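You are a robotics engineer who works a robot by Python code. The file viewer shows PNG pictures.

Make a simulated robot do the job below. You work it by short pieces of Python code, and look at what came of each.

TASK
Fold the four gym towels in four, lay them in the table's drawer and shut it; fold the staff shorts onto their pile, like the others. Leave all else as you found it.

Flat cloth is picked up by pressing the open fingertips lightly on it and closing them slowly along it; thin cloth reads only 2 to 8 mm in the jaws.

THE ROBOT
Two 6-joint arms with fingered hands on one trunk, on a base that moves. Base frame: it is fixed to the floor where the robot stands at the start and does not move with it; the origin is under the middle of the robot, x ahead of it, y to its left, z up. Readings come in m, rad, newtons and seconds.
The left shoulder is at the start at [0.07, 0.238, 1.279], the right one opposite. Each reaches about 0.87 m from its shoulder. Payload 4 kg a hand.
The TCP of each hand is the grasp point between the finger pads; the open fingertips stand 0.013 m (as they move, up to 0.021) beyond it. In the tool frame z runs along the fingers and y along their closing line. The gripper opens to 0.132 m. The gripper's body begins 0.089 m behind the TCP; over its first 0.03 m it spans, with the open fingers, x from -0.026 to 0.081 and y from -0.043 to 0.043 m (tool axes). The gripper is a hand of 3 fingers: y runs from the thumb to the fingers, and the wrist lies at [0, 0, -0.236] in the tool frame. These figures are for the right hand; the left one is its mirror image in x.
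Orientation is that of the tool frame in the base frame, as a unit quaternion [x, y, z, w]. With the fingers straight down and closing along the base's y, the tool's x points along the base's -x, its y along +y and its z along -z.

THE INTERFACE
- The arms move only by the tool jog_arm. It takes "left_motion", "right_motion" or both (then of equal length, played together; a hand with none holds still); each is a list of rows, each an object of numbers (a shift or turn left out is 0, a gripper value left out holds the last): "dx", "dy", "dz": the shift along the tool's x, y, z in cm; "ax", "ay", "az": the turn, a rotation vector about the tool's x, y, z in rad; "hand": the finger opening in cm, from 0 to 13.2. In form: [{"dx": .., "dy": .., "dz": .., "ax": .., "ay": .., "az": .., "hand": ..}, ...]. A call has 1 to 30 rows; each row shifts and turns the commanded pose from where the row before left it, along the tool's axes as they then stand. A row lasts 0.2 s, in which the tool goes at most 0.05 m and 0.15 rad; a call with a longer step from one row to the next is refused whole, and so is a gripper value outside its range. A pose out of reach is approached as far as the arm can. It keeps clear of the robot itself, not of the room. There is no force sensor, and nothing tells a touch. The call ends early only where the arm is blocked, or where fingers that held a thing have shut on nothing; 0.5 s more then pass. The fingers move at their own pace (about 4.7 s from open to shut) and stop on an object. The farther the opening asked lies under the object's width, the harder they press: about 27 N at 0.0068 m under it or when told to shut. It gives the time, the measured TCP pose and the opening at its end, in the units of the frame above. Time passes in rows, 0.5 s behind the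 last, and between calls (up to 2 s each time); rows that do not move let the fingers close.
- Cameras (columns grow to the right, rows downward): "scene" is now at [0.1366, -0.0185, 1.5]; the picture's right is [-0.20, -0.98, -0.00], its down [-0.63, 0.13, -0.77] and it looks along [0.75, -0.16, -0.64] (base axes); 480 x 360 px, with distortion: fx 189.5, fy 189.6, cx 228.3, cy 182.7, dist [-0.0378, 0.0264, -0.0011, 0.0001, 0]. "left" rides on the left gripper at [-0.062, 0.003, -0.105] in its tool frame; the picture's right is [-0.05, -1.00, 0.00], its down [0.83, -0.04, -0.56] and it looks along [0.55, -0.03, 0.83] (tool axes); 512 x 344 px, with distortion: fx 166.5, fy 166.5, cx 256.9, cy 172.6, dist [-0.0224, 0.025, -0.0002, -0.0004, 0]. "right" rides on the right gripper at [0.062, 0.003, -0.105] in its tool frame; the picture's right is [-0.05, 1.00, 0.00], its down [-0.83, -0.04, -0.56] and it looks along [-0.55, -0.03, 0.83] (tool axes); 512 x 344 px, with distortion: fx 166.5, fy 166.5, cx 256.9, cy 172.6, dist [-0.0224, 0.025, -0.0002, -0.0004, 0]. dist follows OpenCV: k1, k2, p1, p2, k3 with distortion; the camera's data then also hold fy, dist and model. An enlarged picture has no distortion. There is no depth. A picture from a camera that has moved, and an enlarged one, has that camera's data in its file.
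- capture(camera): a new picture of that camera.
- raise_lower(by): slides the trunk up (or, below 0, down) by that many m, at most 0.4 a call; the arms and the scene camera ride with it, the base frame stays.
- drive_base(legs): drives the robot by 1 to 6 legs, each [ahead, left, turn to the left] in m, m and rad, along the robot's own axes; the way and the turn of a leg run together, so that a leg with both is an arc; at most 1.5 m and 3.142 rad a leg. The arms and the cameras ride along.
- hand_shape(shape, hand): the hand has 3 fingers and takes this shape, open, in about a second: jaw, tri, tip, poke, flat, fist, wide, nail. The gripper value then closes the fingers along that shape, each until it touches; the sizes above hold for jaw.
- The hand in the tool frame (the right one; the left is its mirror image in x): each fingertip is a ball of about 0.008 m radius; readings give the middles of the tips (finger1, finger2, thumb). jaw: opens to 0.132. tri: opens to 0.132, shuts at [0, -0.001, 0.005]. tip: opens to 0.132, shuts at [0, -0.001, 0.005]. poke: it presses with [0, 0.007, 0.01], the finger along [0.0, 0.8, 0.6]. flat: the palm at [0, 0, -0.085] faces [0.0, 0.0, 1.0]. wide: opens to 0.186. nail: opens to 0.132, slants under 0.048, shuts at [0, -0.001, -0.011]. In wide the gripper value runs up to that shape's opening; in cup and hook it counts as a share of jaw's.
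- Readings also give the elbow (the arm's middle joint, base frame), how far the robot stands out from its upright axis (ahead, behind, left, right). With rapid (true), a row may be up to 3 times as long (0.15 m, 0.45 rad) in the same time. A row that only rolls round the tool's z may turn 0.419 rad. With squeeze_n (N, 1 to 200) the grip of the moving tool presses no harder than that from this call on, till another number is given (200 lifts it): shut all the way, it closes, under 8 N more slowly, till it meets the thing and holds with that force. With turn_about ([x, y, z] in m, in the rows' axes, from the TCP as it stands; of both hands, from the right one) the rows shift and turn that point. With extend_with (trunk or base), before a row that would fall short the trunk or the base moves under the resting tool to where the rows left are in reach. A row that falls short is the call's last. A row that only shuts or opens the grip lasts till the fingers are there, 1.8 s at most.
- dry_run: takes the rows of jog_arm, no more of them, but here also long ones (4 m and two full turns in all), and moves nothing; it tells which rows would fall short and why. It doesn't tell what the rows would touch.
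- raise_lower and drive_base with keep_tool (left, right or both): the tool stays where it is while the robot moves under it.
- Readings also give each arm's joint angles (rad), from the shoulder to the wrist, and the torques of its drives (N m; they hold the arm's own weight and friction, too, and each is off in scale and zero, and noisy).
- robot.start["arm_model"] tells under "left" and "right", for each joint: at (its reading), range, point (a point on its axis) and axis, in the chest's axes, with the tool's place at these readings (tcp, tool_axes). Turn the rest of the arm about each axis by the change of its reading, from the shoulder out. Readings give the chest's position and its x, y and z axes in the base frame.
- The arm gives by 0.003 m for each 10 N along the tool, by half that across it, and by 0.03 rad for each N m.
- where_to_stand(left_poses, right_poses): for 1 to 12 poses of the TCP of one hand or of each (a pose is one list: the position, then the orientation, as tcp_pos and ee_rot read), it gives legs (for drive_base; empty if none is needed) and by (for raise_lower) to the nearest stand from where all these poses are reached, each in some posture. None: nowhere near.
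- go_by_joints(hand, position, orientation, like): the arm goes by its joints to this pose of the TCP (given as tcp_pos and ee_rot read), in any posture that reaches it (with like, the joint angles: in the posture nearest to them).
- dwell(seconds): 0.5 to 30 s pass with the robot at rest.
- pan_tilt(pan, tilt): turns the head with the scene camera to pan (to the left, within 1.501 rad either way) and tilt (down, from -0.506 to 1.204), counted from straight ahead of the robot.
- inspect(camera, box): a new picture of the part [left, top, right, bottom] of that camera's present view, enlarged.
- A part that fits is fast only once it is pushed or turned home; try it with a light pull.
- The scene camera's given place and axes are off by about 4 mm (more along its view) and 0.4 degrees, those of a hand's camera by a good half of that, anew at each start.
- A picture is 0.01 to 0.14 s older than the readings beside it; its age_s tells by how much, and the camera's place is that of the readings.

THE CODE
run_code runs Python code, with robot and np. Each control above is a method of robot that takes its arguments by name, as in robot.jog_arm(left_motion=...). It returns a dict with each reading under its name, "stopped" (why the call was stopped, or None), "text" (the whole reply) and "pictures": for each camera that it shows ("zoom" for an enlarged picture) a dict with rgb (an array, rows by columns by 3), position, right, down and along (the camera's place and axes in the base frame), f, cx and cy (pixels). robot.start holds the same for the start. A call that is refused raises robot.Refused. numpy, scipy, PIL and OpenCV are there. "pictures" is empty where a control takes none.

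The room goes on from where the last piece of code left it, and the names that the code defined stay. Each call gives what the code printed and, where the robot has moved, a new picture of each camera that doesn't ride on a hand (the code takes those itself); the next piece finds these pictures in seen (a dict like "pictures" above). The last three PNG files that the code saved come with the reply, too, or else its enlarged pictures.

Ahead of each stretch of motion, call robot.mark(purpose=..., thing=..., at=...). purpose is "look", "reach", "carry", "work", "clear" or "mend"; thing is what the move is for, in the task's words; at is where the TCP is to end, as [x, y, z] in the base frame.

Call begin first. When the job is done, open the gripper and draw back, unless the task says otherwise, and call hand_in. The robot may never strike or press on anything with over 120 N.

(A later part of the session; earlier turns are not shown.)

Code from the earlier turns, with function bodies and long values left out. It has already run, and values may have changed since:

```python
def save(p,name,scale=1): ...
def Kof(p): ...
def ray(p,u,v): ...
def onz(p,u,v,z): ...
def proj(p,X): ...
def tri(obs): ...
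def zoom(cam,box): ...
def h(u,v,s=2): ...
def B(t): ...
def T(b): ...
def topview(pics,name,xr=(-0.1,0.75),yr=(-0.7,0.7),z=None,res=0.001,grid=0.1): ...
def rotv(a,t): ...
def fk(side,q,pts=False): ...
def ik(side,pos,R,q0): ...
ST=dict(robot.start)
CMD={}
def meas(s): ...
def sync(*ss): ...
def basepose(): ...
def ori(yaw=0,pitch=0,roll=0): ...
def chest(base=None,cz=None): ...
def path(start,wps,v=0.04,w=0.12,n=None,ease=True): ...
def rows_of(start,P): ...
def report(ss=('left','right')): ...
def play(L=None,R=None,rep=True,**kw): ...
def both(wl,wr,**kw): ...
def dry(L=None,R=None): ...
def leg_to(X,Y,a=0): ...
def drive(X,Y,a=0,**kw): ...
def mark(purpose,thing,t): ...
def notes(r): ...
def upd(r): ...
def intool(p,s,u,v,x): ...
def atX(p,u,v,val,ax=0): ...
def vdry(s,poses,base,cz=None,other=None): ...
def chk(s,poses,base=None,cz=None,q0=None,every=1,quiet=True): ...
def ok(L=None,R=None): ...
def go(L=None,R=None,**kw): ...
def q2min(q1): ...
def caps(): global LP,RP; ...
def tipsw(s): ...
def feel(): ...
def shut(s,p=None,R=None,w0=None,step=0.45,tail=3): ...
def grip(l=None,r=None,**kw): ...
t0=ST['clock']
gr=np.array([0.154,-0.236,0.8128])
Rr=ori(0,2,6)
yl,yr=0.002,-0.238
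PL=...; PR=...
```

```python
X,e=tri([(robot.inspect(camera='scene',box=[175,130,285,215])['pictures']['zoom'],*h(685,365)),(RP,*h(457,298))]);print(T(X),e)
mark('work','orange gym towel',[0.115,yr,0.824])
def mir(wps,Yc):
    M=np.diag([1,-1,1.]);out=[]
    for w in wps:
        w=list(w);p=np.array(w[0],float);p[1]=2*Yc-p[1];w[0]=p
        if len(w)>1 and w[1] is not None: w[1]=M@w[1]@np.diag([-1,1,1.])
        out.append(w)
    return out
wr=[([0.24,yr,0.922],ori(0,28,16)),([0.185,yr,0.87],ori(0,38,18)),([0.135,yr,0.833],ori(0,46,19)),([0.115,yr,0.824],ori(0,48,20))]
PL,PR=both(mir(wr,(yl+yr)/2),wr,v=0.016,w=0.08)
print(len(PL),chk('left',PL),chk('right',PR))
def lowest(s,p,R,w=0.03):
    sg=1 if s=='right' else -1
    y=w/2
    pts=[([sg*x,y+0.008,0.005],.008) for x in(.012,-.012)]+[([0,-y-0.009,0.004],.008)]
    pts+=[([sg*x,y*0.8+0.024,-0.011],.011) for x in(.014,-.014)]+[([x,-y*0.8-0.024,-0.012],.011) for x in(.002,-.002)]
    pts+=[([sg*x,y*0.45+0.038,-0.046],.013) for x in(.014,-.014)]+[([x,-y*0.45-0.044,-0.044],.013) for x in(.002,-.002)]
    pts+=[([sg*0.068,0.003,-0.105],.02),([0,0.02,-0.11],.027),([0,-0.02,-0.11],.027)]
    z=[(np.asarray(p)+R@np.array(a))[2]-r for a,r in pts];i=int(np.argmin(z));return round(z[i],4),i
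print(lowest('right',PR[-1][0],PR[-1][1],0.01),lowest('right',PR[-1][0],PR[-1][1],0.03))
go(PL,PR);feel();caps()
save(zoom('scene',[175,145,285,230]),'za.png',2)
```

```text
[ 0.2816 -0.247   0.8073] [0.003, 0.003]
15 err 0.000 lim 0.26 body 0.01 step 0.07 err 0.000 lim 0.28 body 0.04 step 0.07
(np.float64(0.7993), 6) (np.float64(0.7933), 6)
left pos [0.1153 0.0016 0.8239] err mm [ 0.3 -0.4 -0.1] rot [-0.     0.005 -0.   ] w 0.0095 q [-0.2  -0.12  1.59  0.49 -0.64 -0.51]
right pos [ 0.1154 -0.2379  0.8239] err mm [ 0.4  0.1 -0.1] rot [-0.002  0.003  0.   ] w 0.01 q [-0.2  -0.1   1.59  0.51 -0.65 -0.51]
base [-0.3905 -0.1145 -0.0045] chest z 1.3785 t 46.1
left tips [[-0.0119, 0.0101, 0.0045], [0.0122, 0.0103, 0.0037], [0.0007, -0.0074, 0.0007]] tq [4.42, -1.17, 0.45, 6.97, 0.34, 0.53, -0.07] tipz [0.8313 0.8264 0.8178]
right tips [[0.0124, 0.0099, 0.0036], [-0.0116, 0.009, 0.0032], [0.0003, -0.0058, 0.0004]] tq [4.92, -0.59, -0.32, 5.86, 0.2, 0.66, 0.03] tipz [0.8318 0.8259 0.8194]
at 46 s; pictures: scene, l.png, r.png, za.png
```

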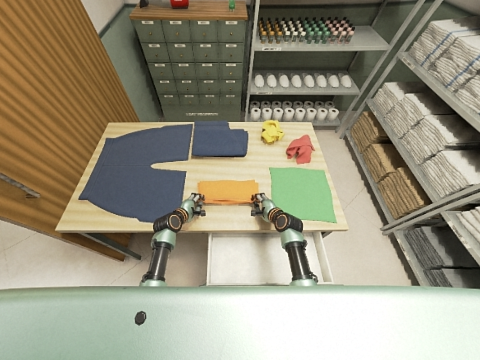

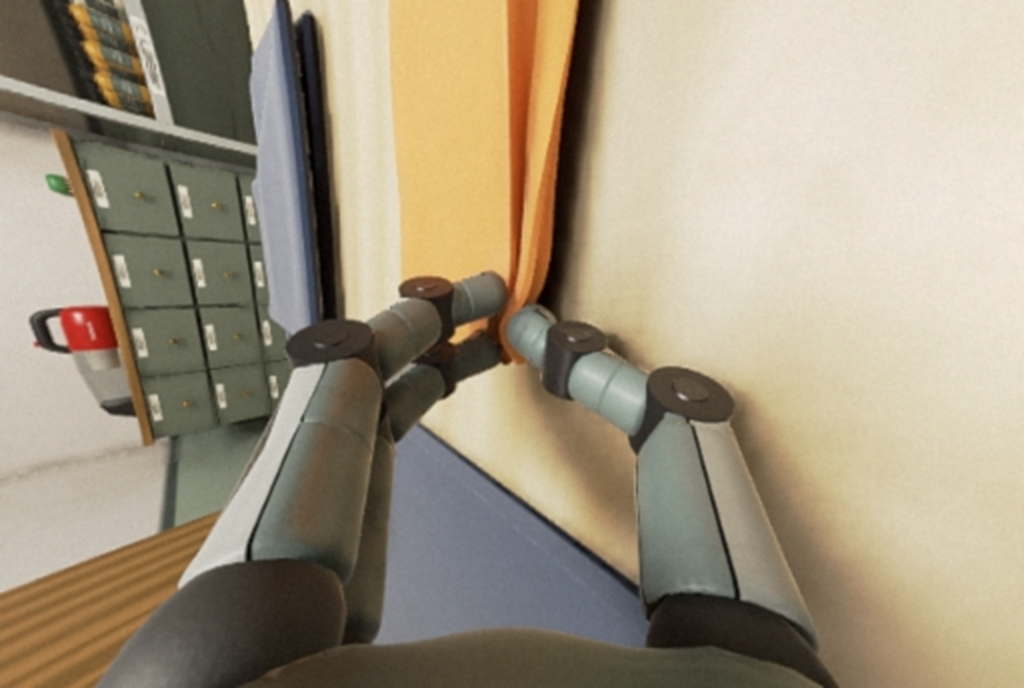

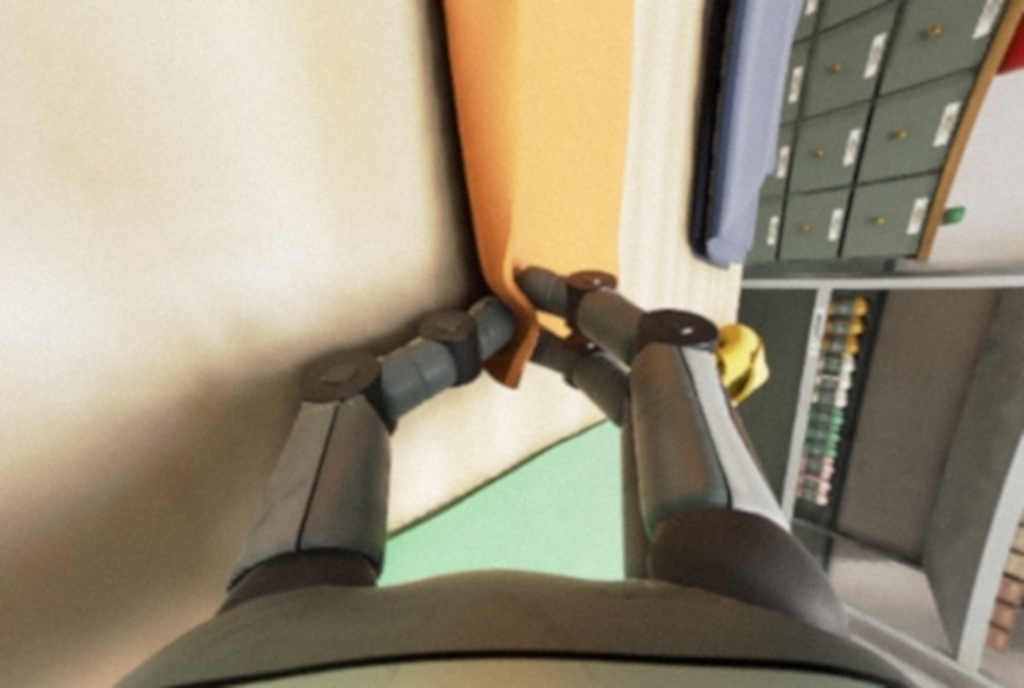

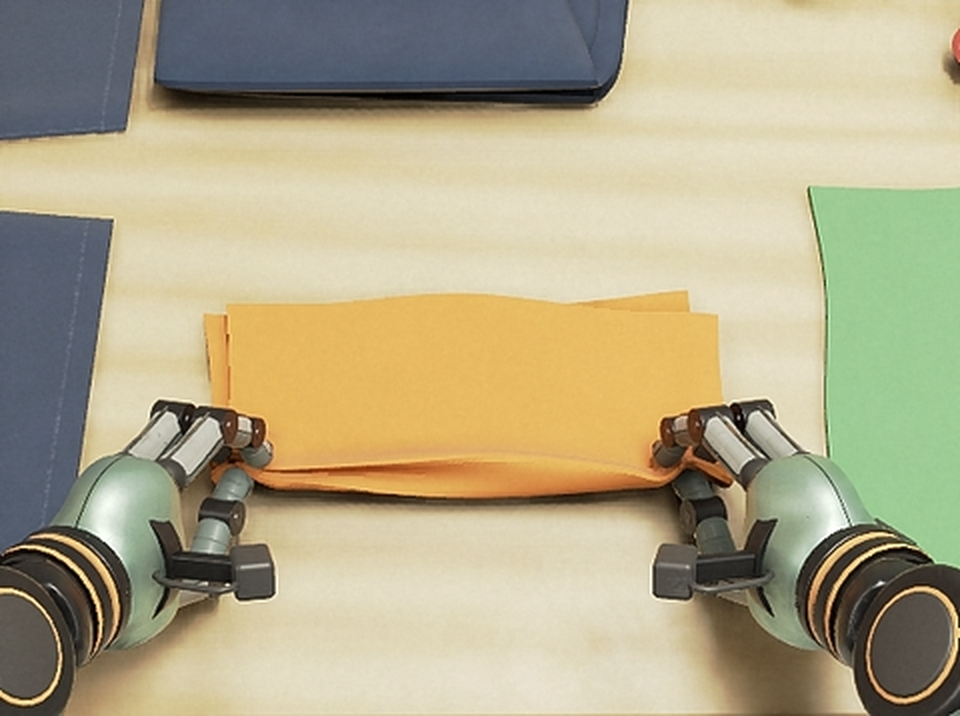

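```python
Ym=(yl+yr)/2
mark('clear','orange gym towel',[0.05,yr-0.03,0.90])
wr=[([0.112,yr,0.830],ori(0,46,20))]
PL,PR=both(mir(wr,Ym),wr,n=1)
go(PL,PR,rep=False)
grip(2.6,2.6);print(ST['left_gripper_width'],ST['right_gripper_width'])
wr=[([0.078,yr-0.008,0.836],ori(0,44,20)),([0.05,yr-0.04,0.89],ori(0,35,17))]
PL,PR=both(mir(wr,Ym),wr,v=0.02)
print(chk('left',PL),chk('right',PR))
go(PL,PR);caps()
Za=zoom('scene',[175,145,285,230]);save(Za,'za.png',2)
```

```text
0.027 0.0265
err 0.000 lim 0.28 body 0.04 step 0.11 err 0.000 lim 0.31 body 0.07 step 0.10
left pos [0.0498 0.0427 0.8904] err mm [-0.2  0.7  0.4] rot [ 0.001 -0.002  0.   ] w 0.0265 q [-0.34 -0.06  2.03  0.29 -1.11 -0.18]
right pos [ 0.0505 -0.2783  0.8895] err mm [ 0.5 -0.3 -0.5] rot [-0.    -0.002  0.001] w 0.0262 q [-0.33 -0.02  2.02  0.32 -1.11 -0.17]
base [-0.3905 -0.1145 -0.0045] chest z 1.3785 t 50.3
at 50 s; pictures: scene, l.png, r.png, za.png
```

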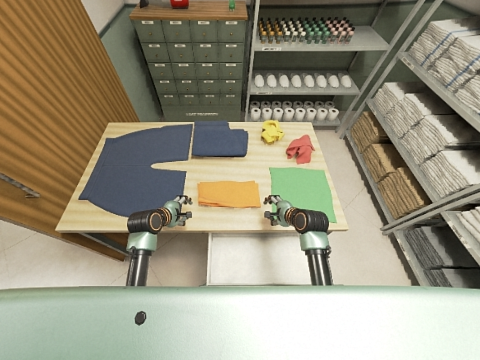

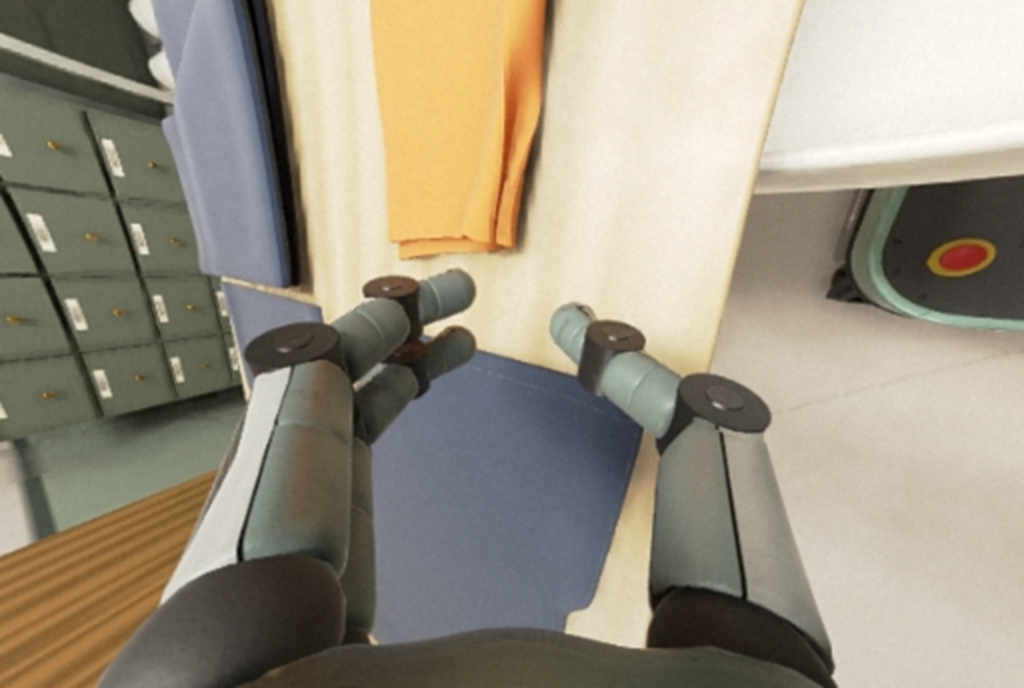

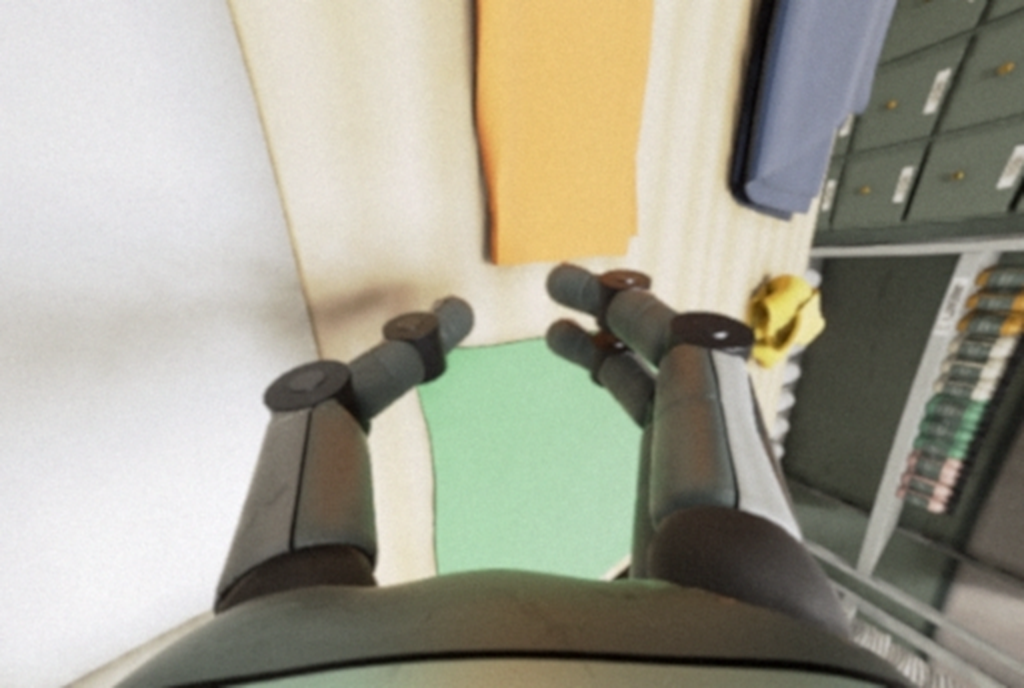

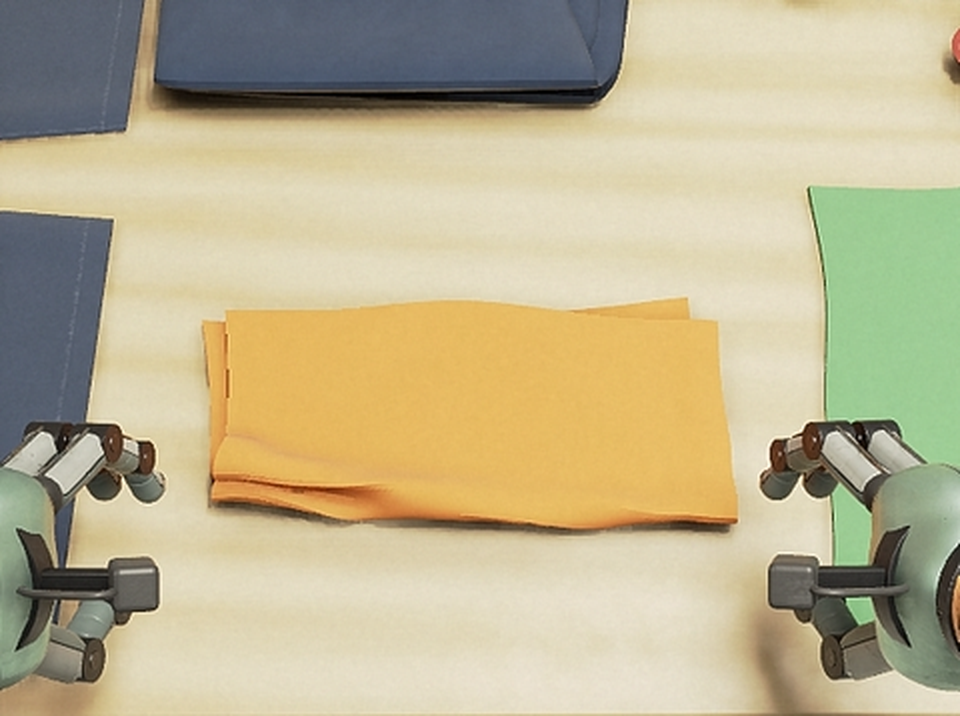

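```python
ZT=0.80
_=topview([Za],'t1.png',xr=(0.0,0.35),yr=(-0.35,0.12),z=0.807,res=0.0005,grid=0.05)
keys=[([0.17,-0.115,0.816],ori(90,0,2)),([0.16,-0.115,0.87],ori(90,5,6)),([0.12,-0.115,0.97],ori(90,12,14)),([-0.05,-0.09,0.96],ori(90,10,20)),([-0.105,-0.06,0.82],ori(90,0,24)),([-0.105,-0.12,0.74],ori(90,0,34)),([-0.105,-0.19,0.69],ori(90,0,45)),([-0.105,-0.24,0.74],ori(90,0,45))]
for bx,by in((-0.39,0.04),(-0.39,0.07),(-0.41,0.05)):
    print(bx,by,[chk('right',[(np.array(p),R)],(bx,by,0),None,[0.4,0,0,1.3,0,-1.6,-1.5])[4:-10] for p,R in keys])
```

```text
-0.39 0.04 ['0.000 lim 0.26 body 0.08', '0.000 lim 0.27 body 0.05', '0.000 lim 0.17 body 0.07', '0.000 lim 0.13 body -0.05', '0.000 lim 0.23 body -0.02', '0.000 lim 0.56 body 0.31', '0.000 lim 0.72 body 0.47', '0.000 lim 0.69 body 0.63']
-0.39 0.07 ['0.000 lim 0.32 body 0.13', '0.000 lim 0.34 body 0.11', '0.000 lim 0.17 body 0.18', '0.000 lim 0.17 body 0.19', '0.000 lim 0.35 body 0.11', '0.000 lim 0.64 body 0.40', '0.000 lim 0.74 body 0.52', '0.000 lim 0.67 body 0.67']
-0.41 0.05 ['0.000 lim 0.29 body 0.12', '0.000 lim 0.30 body 0.09', '0.000 lim 0.19 body 0.11', '0.000 lim 0.13 body 0.05', '0.000 lim 0.28 body 0.03', '0.000 lim 0.58 body 0.33', '0.000 lim 0.72 body 0.48', '0.000 lim 0.66 body 0.63']
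at 50 s; pictures: t1.png
```

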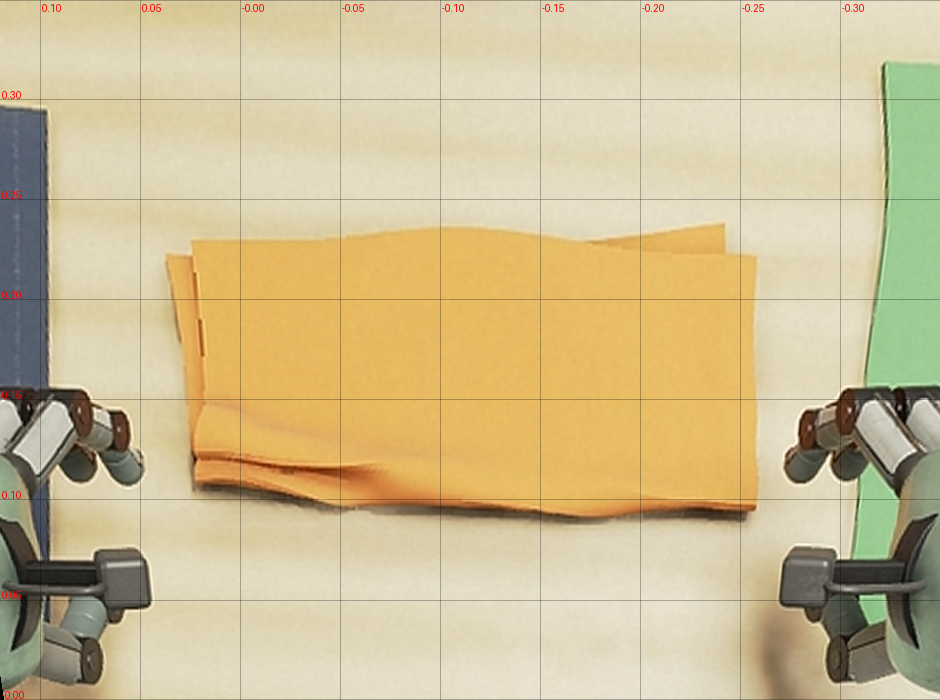

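```python
mark('reach','orange gym towel',[0.165,-0.115,0.84])
drive(-0.40,0.06,0)
Rg=ori(90,0,2)
PR=path(CMD['right'],[([0.13,-0.125,0.875],ori(60,12,10),3.8),([0.165,-0.116,0.838],Rg,3.8)],v=0.03,w=0.12)
print(len(PR),chk('right',PR))
go(R=PR);RP=robot.capture(camera='right')['pictures']['right'];save(RP,'r.png',2)
_=topview([RP],'t1.png',xr=(0.0,0.35),yr=(-0.35,0.12),z=0.806,res=0.0005,grid=0.05)
```

```text
base [-0.402   0.0617  0.0025]
16 err 0.000 lim 0.30 body 0.12 step 0.12
right pos [ 0.1651 -0.1173  0.8378] err mm [ 0.1 -1.3 -0.2] rot [0.001 0.003 0.001] w 0.0362 q [ 0.5  -0.1   1.03 -0.05 -1.54 -1.52]
base [-0.402   0.0616  0.0025] chest z 1.3785 t 56.0
at 56 s; pictures: scene, r.png, t1.png
```

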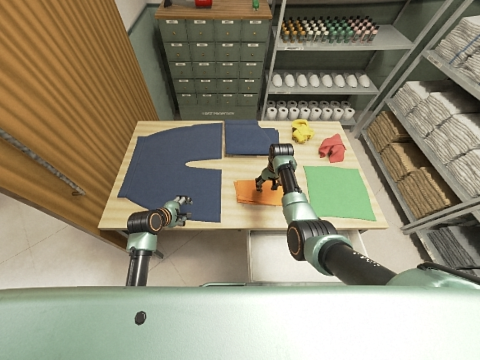

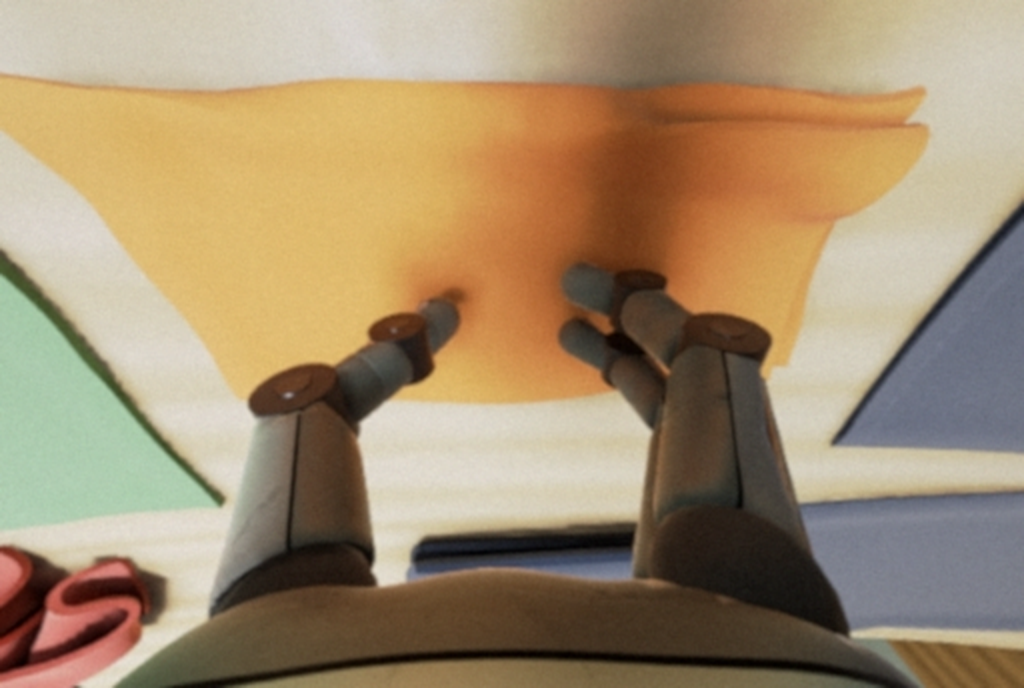

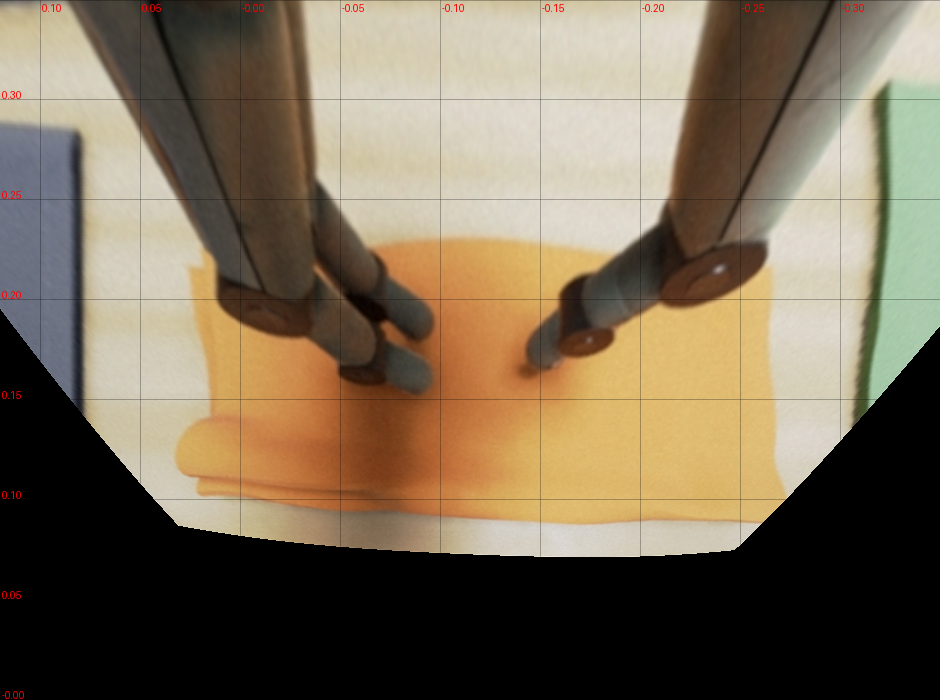

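```python
g=np.array([0.162,-0.122,0.8145])
mark('work','orange gym towel',g)
PR=path(CMD['right'],[(g+[0,0,0.009],Rg),(g,Rg)],n=5);PR+=[PR[-1]]
PR+=shut('right',g,Rg,3.8,step=0.4)
go(R=PR);feel();RP=robot.capture(camera='right')['pictures']['right'];save(RP,'r.png',2)
save(zoom('scene',[220,160,310,225]),'za.png',2)
```

```text
right pos [ 0.1636 -0.1216  0.8177] err mm [1.6 0.4 3.2] rot [ 0.004 -0.003  0.001] w 0.0123 q [ 0.51 -0.08  0.97 -0.03 -1.47 -1.52]
base [-0.402   0.0616  0.0025] chest z 1.3786 t 59.7
left tips [[-0.0118, 0.0213, 0.006], [0.0121, 0.0215, 0.0051], [-0.0002, -0.0225, 0.004]] tq [2.45, -1.02, 0.07, 6.63, 0.33, 0.37, -0.01] tipz [0.9008 0.8959 0.8744]
right tips [[0.0131, 0.0125, 0.0035], [-0.011, 0.0104, 0.0046], [0.0002, -0.0078, 0.0006]] tq [10.31, 0.36, -0.35, 3.51, -0.44, -0.02, 0.01] tipz [0.8146 0.8135 0.8168]
at 60 s; pictures: scene, r.png, za.png
```

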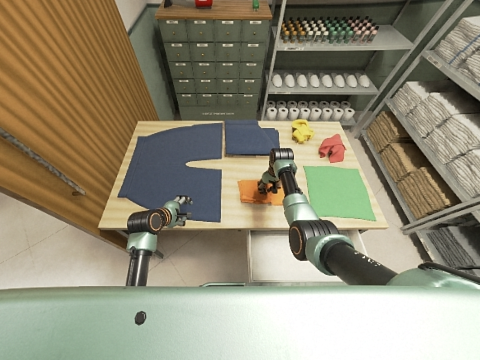

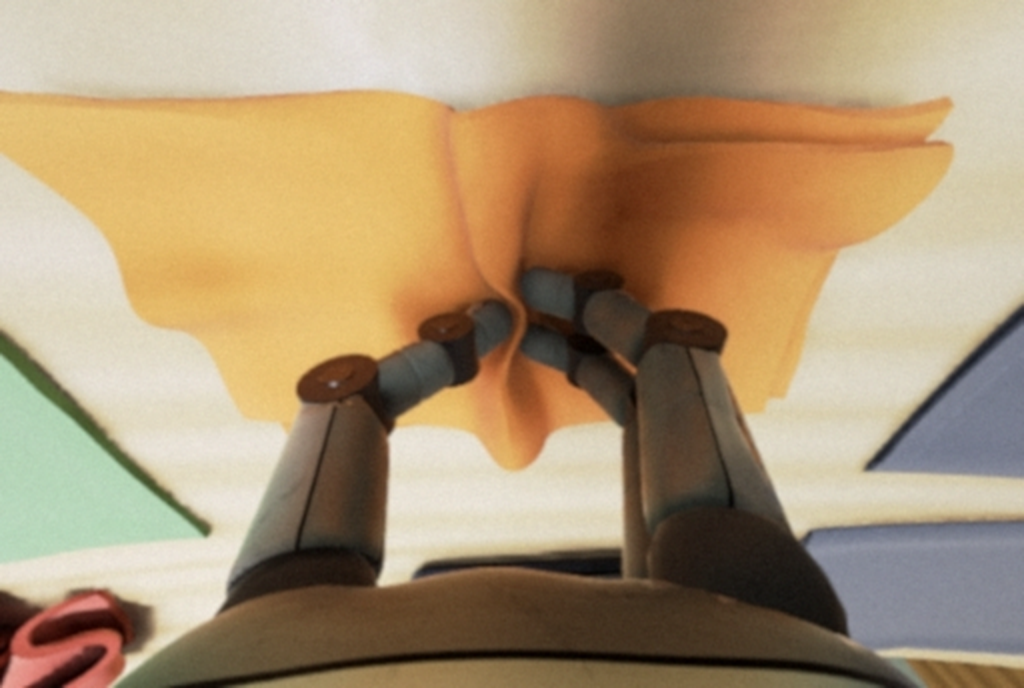

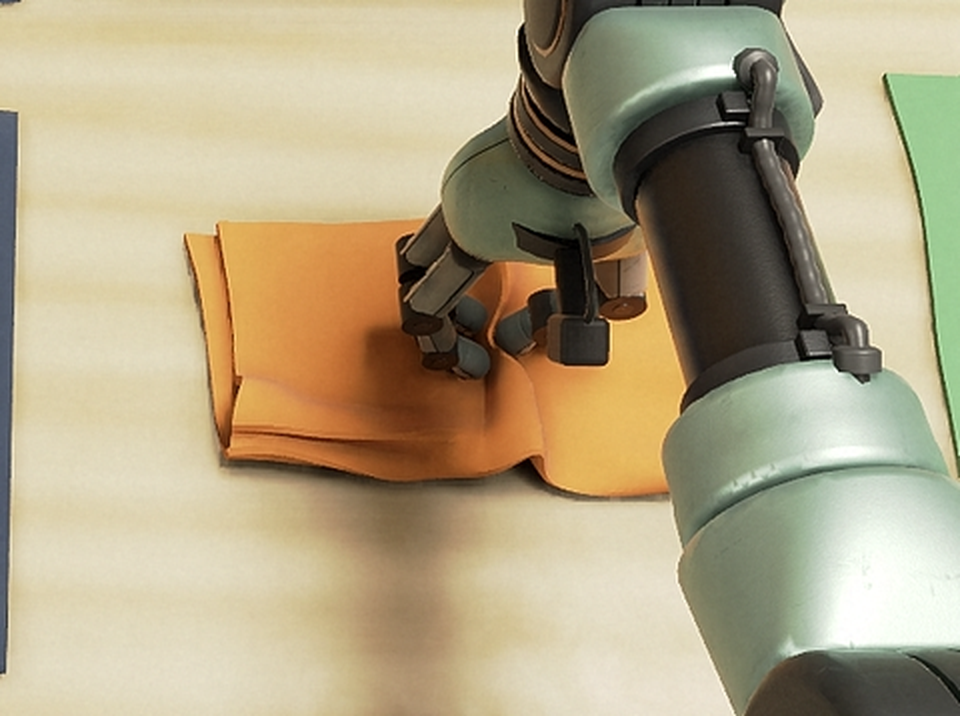

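```python
mark('work','orange gym towel',[0.12,-0.12,0.97])
PR=path(CMD['right'],[([0.162,-0.122,0.87],ori(90,2,2)),([0.15,-0.12,0.97],ori(90,8,8))],v=0.018)
print(len(PR),chk('right',PR))
go(R=PR);RP=robot.capture(camera='right')['pictures']['right'];save(RP,'r.png',2)
save(robot.capture(camera='left')['pictures']['left'],'l.png',2)
save(zoom('scene',[225,145,315,210]),'za.png',2)
```

```text
11 err 0.000 lim 0.14 body 0.11 step 0.08
right pos [ 0.1502 -0.1212  0.9698] err mm [ 0.2 -1.2 -0.2] rot [-0.002  0.006  0.   ] w 0.011 q [ 0.39 -0.06  1.62  0.08 -1.88 -1.53]
base [-0.402   0.0616  0.0025] chest z 1.3785 t 62.4
at 63 s; pictures: scene, r.png, l.png, za.png
```

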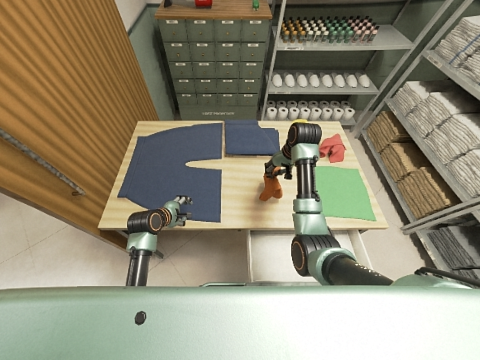

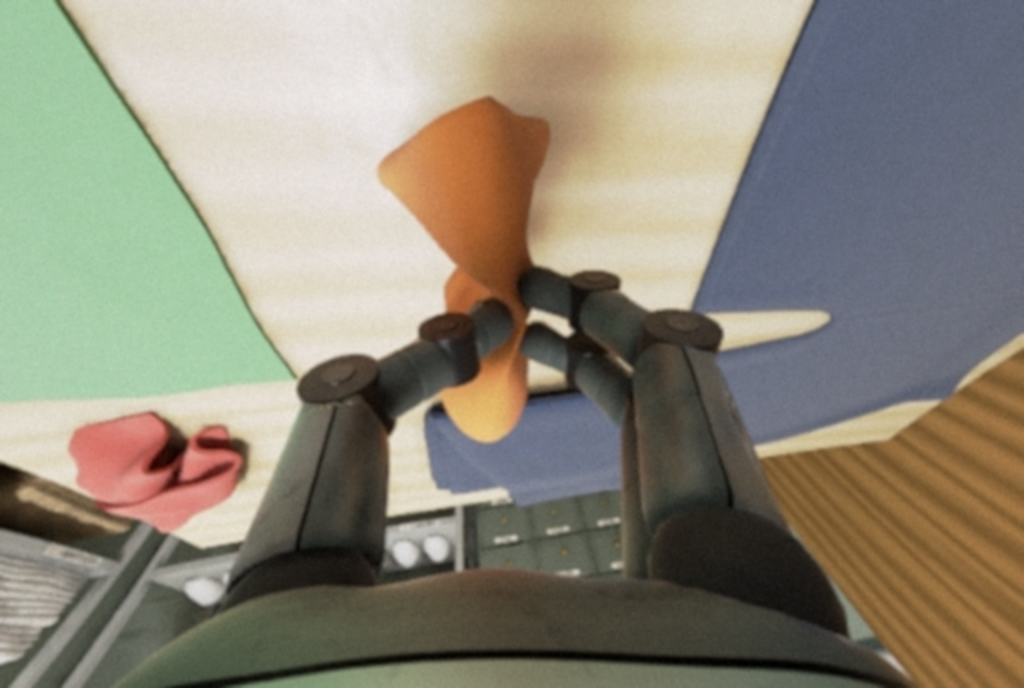

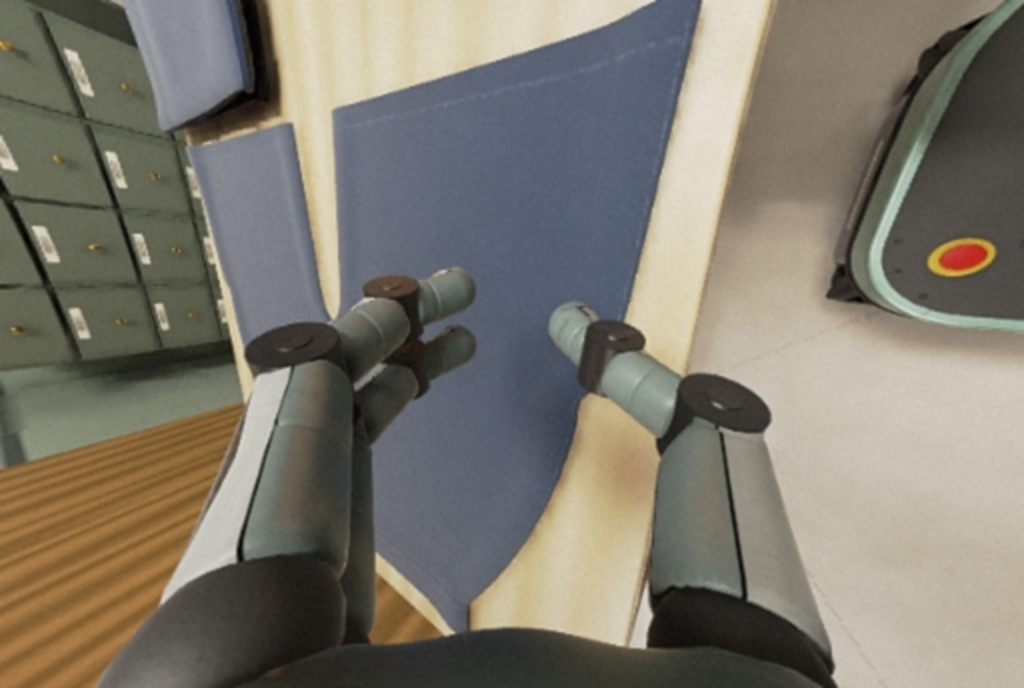

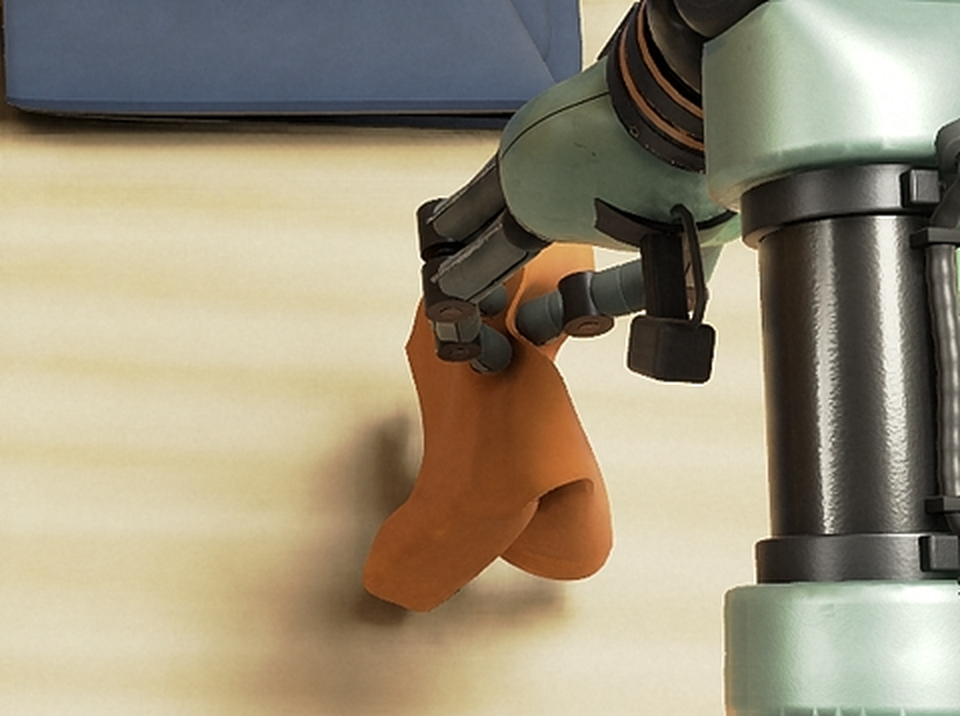

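```python
mark('carry','orange gym towel',[-0.10,-0.24,0.703])
PR=path(CMD['right'],[([0.02,-0.11,0.975],ori(90,12,16)),([-0.085,-0.095,0.93],ori(90,6,20)),([-0.10,-0.09,0.835],ori(90,0,24))],v=0.025)
PR+=path(PR[-1],[([-0.10,-0.12,0.795],ori(90,0,28)),([-0.10,-0.175,0.74],ori(90,0,36)),([-0.10,-0.22,0.71],ori(90,0,42)),([-0.10,-0.24,0.703],ori(90,0,44))],v=0.016)
print(len(PR),chk('right',PR),lowest('right',PR[-1][0],PR[-1][1],0.012))
go(R=PR);RP=robot.capture(camera='right')['pictures']['right'];save(RP,'r.png',2)
save(zoom('scene',[240,222,330,290]),'za.png',2)
```

```text
32 err 0.000 lim 0.09 body 0.11 step 0.12 (np.float64(0.6806), 5)
right pos [-0.1002 -0.2412  0.7022] err mm [-0.2 -1.2 -0.8] rot [-0.003  0.002 -0.004] w 0.01 q [-0.06  0.44  0.89  1.31 -1.31 -2.26]
base [-0.402   0.0616  0.0025] chest z 1.3785 t 71.3
at 71 s; pictures: scene, r.png, za.png
```

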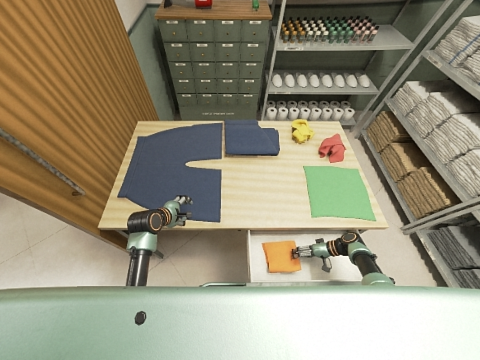

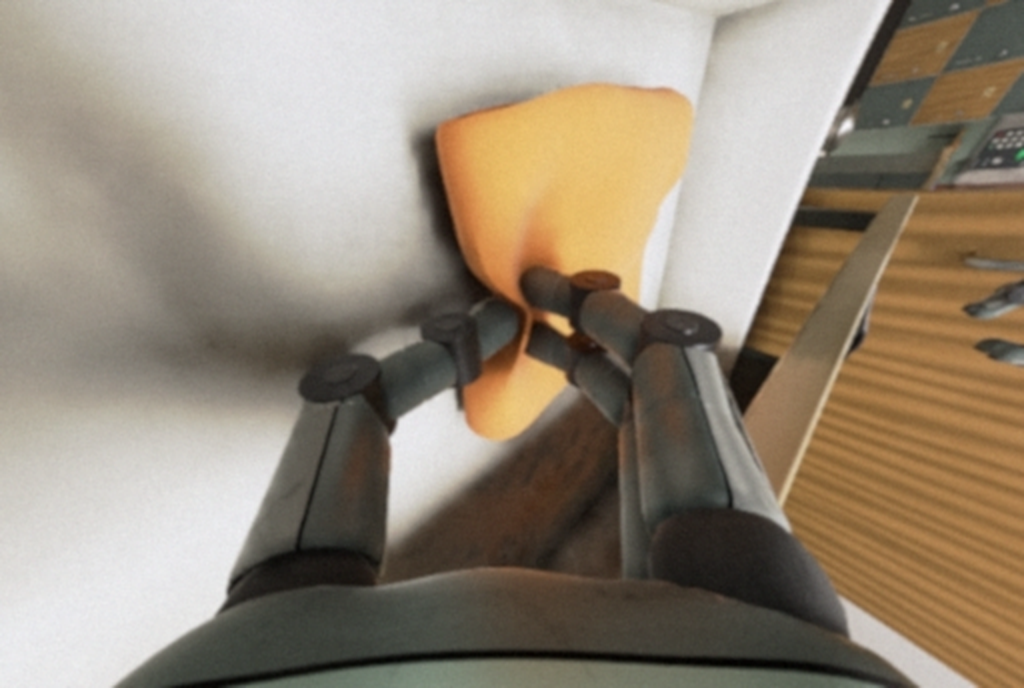

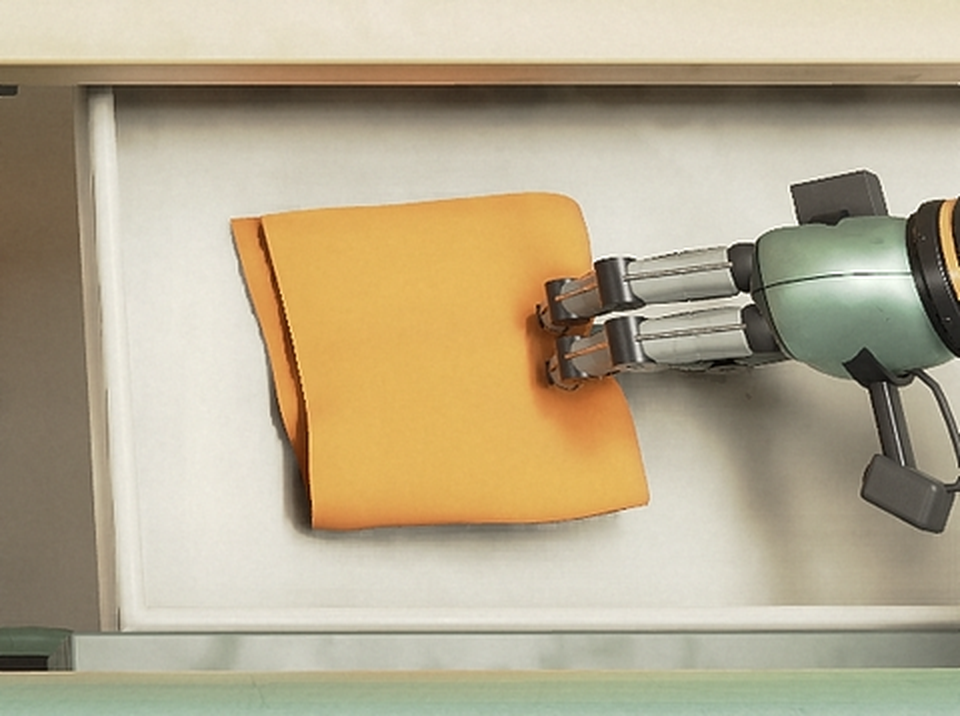

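```python
mark('clear','orange gym towel',[-0.10,-0.31,0.76])
grip(r=2.6);print(ST['right_gripper_width'])
PR=path(CMD['right'],[([-0.10,-0.275,0.708],ori(90,0,44)),([-0.10,-0.305,0.745],ori(90,0,40))],v=0.02)
go(R=PR);RP=robot.capture(camera='right')['pictures']['right'];save(RP,'r.png',2)
Za=zoom('scene',[245,228,315,282]);save(Za,'za.png',2)
uv=proj(RP,[B([-0.10,-0.18,0.68])])[0];print(uv)
save(zoom('right',[uv[0]-90,uv[1]-75,uv[0]+90,uv[1]+55]),'z1.png',2)
```

```text
0.0265
right pos [-0.1007 -0.3066  0.7451] err mm [-0.7 -1.6  0.1] rot [-0.     0.005 -0.004] w 0.026 q [-0.14  0.6   1.06  1.38 -1.34 -2.16]
base [-0.402   0.0616  0.0025] chest z 1.3785 t 73.9
[297.3194 113.9971]
at 74 s; pictures: scene, r.png, za.png, z1.png
```

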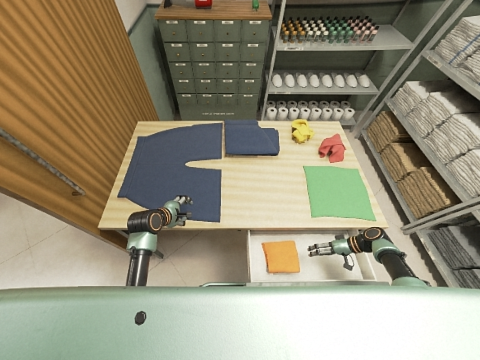

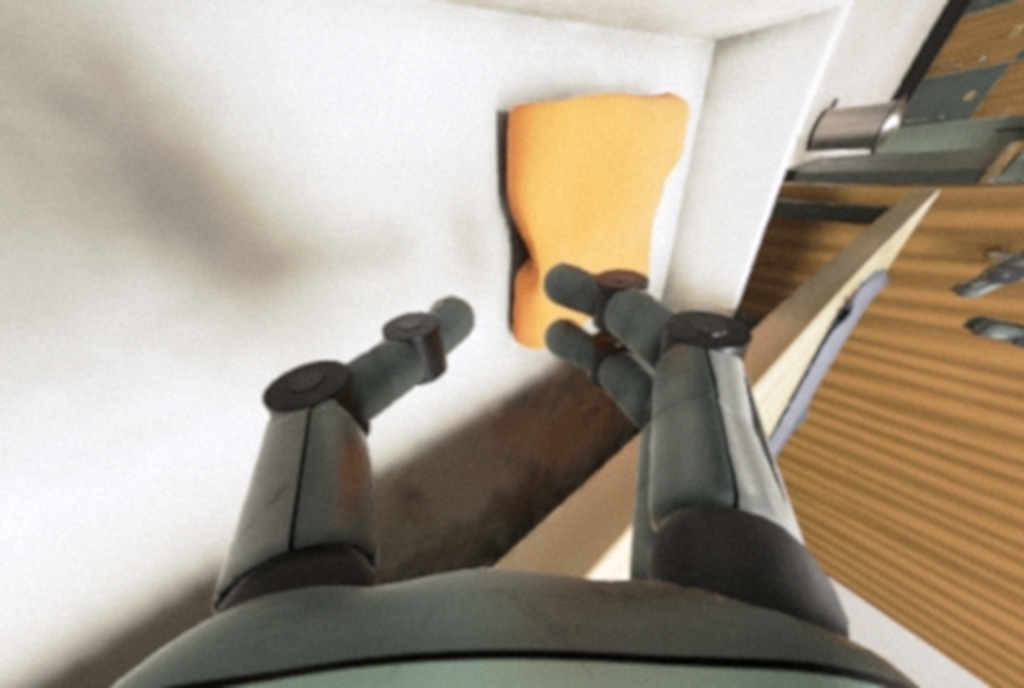

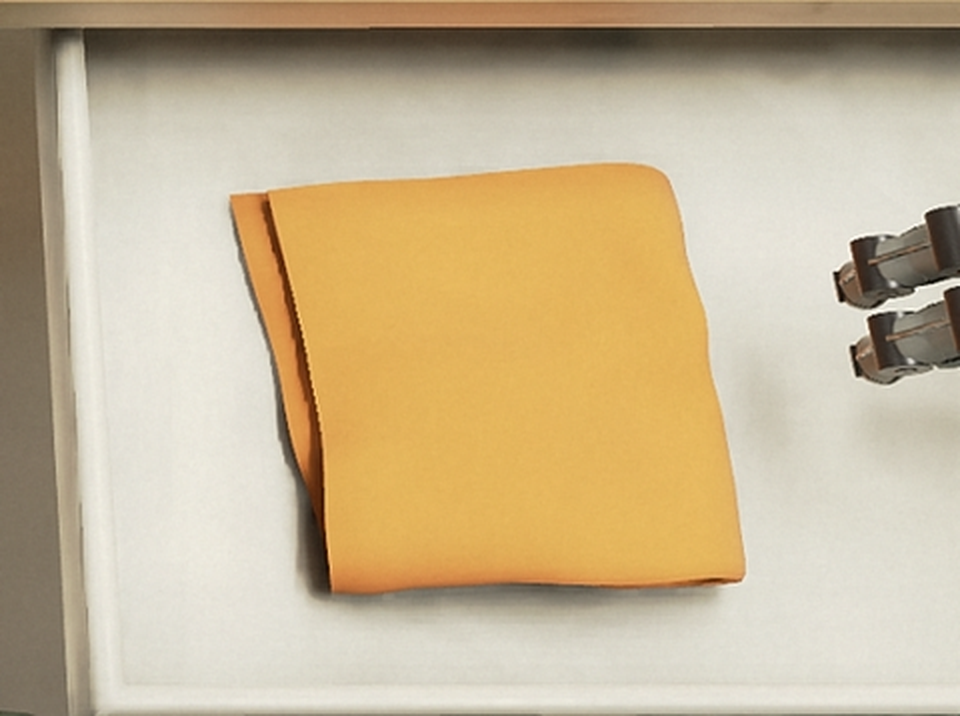

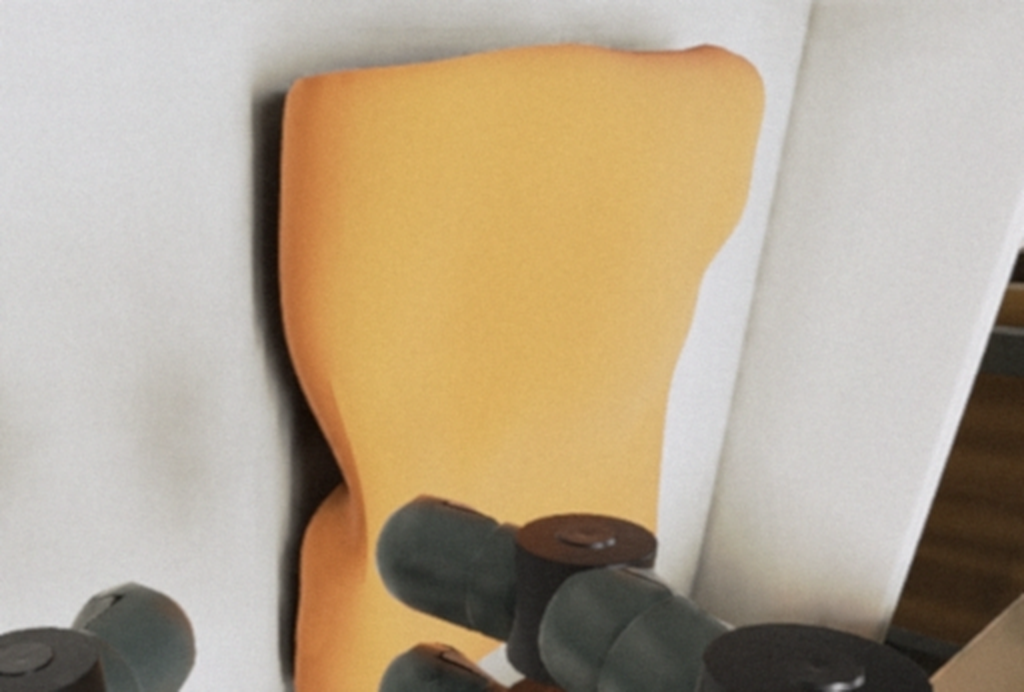

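```python
for nm,o in[('fold corner',[(Za,*h(744,577)),(RP,*h(511,108))]),('near-left',[(Za,*h(331,590)),(RP,*h(680,97))]),('floor corner',[(Za,*h(122,686)),(RP,*h(714,41))]),('wall top',[(Za,*h(108,712)),(RP,*h(838,8))])]:
    X,e=tri(o);print(nm,T(X),e)
_=topview([Za],'t1.png',xr=(-0.22,0.02),yr=(-0.32,0.0),z=0.688,res=0.0005,grid=0.05)
Zg=zoom('scene',[295,158,385,226])
_=topview([Zg],'t2.png',xr=(-0.02,0.38),yr=(-0.66,-0.26),z=0.803,res=0.0005,grid=0.05)
Zc=zoom('scene',[285,112,355,168]);save(Zc,'z1.png',2)
```

```text
fold corner [-0.1667 -0.2509  0.6821] [0.0028, 0.0028]
near-left [-0.1703 -0.1121  0.6887] [0.0014, 0.0014]
floor corner [-0.1998 -0.0443  0.6707] [0.0044, 0.0044]
wall top [-0.207  -0.0315  0.7332] [0.0013, 0.0013]
at 74 s; pictures: t1.png, t2.png, z1.png
```

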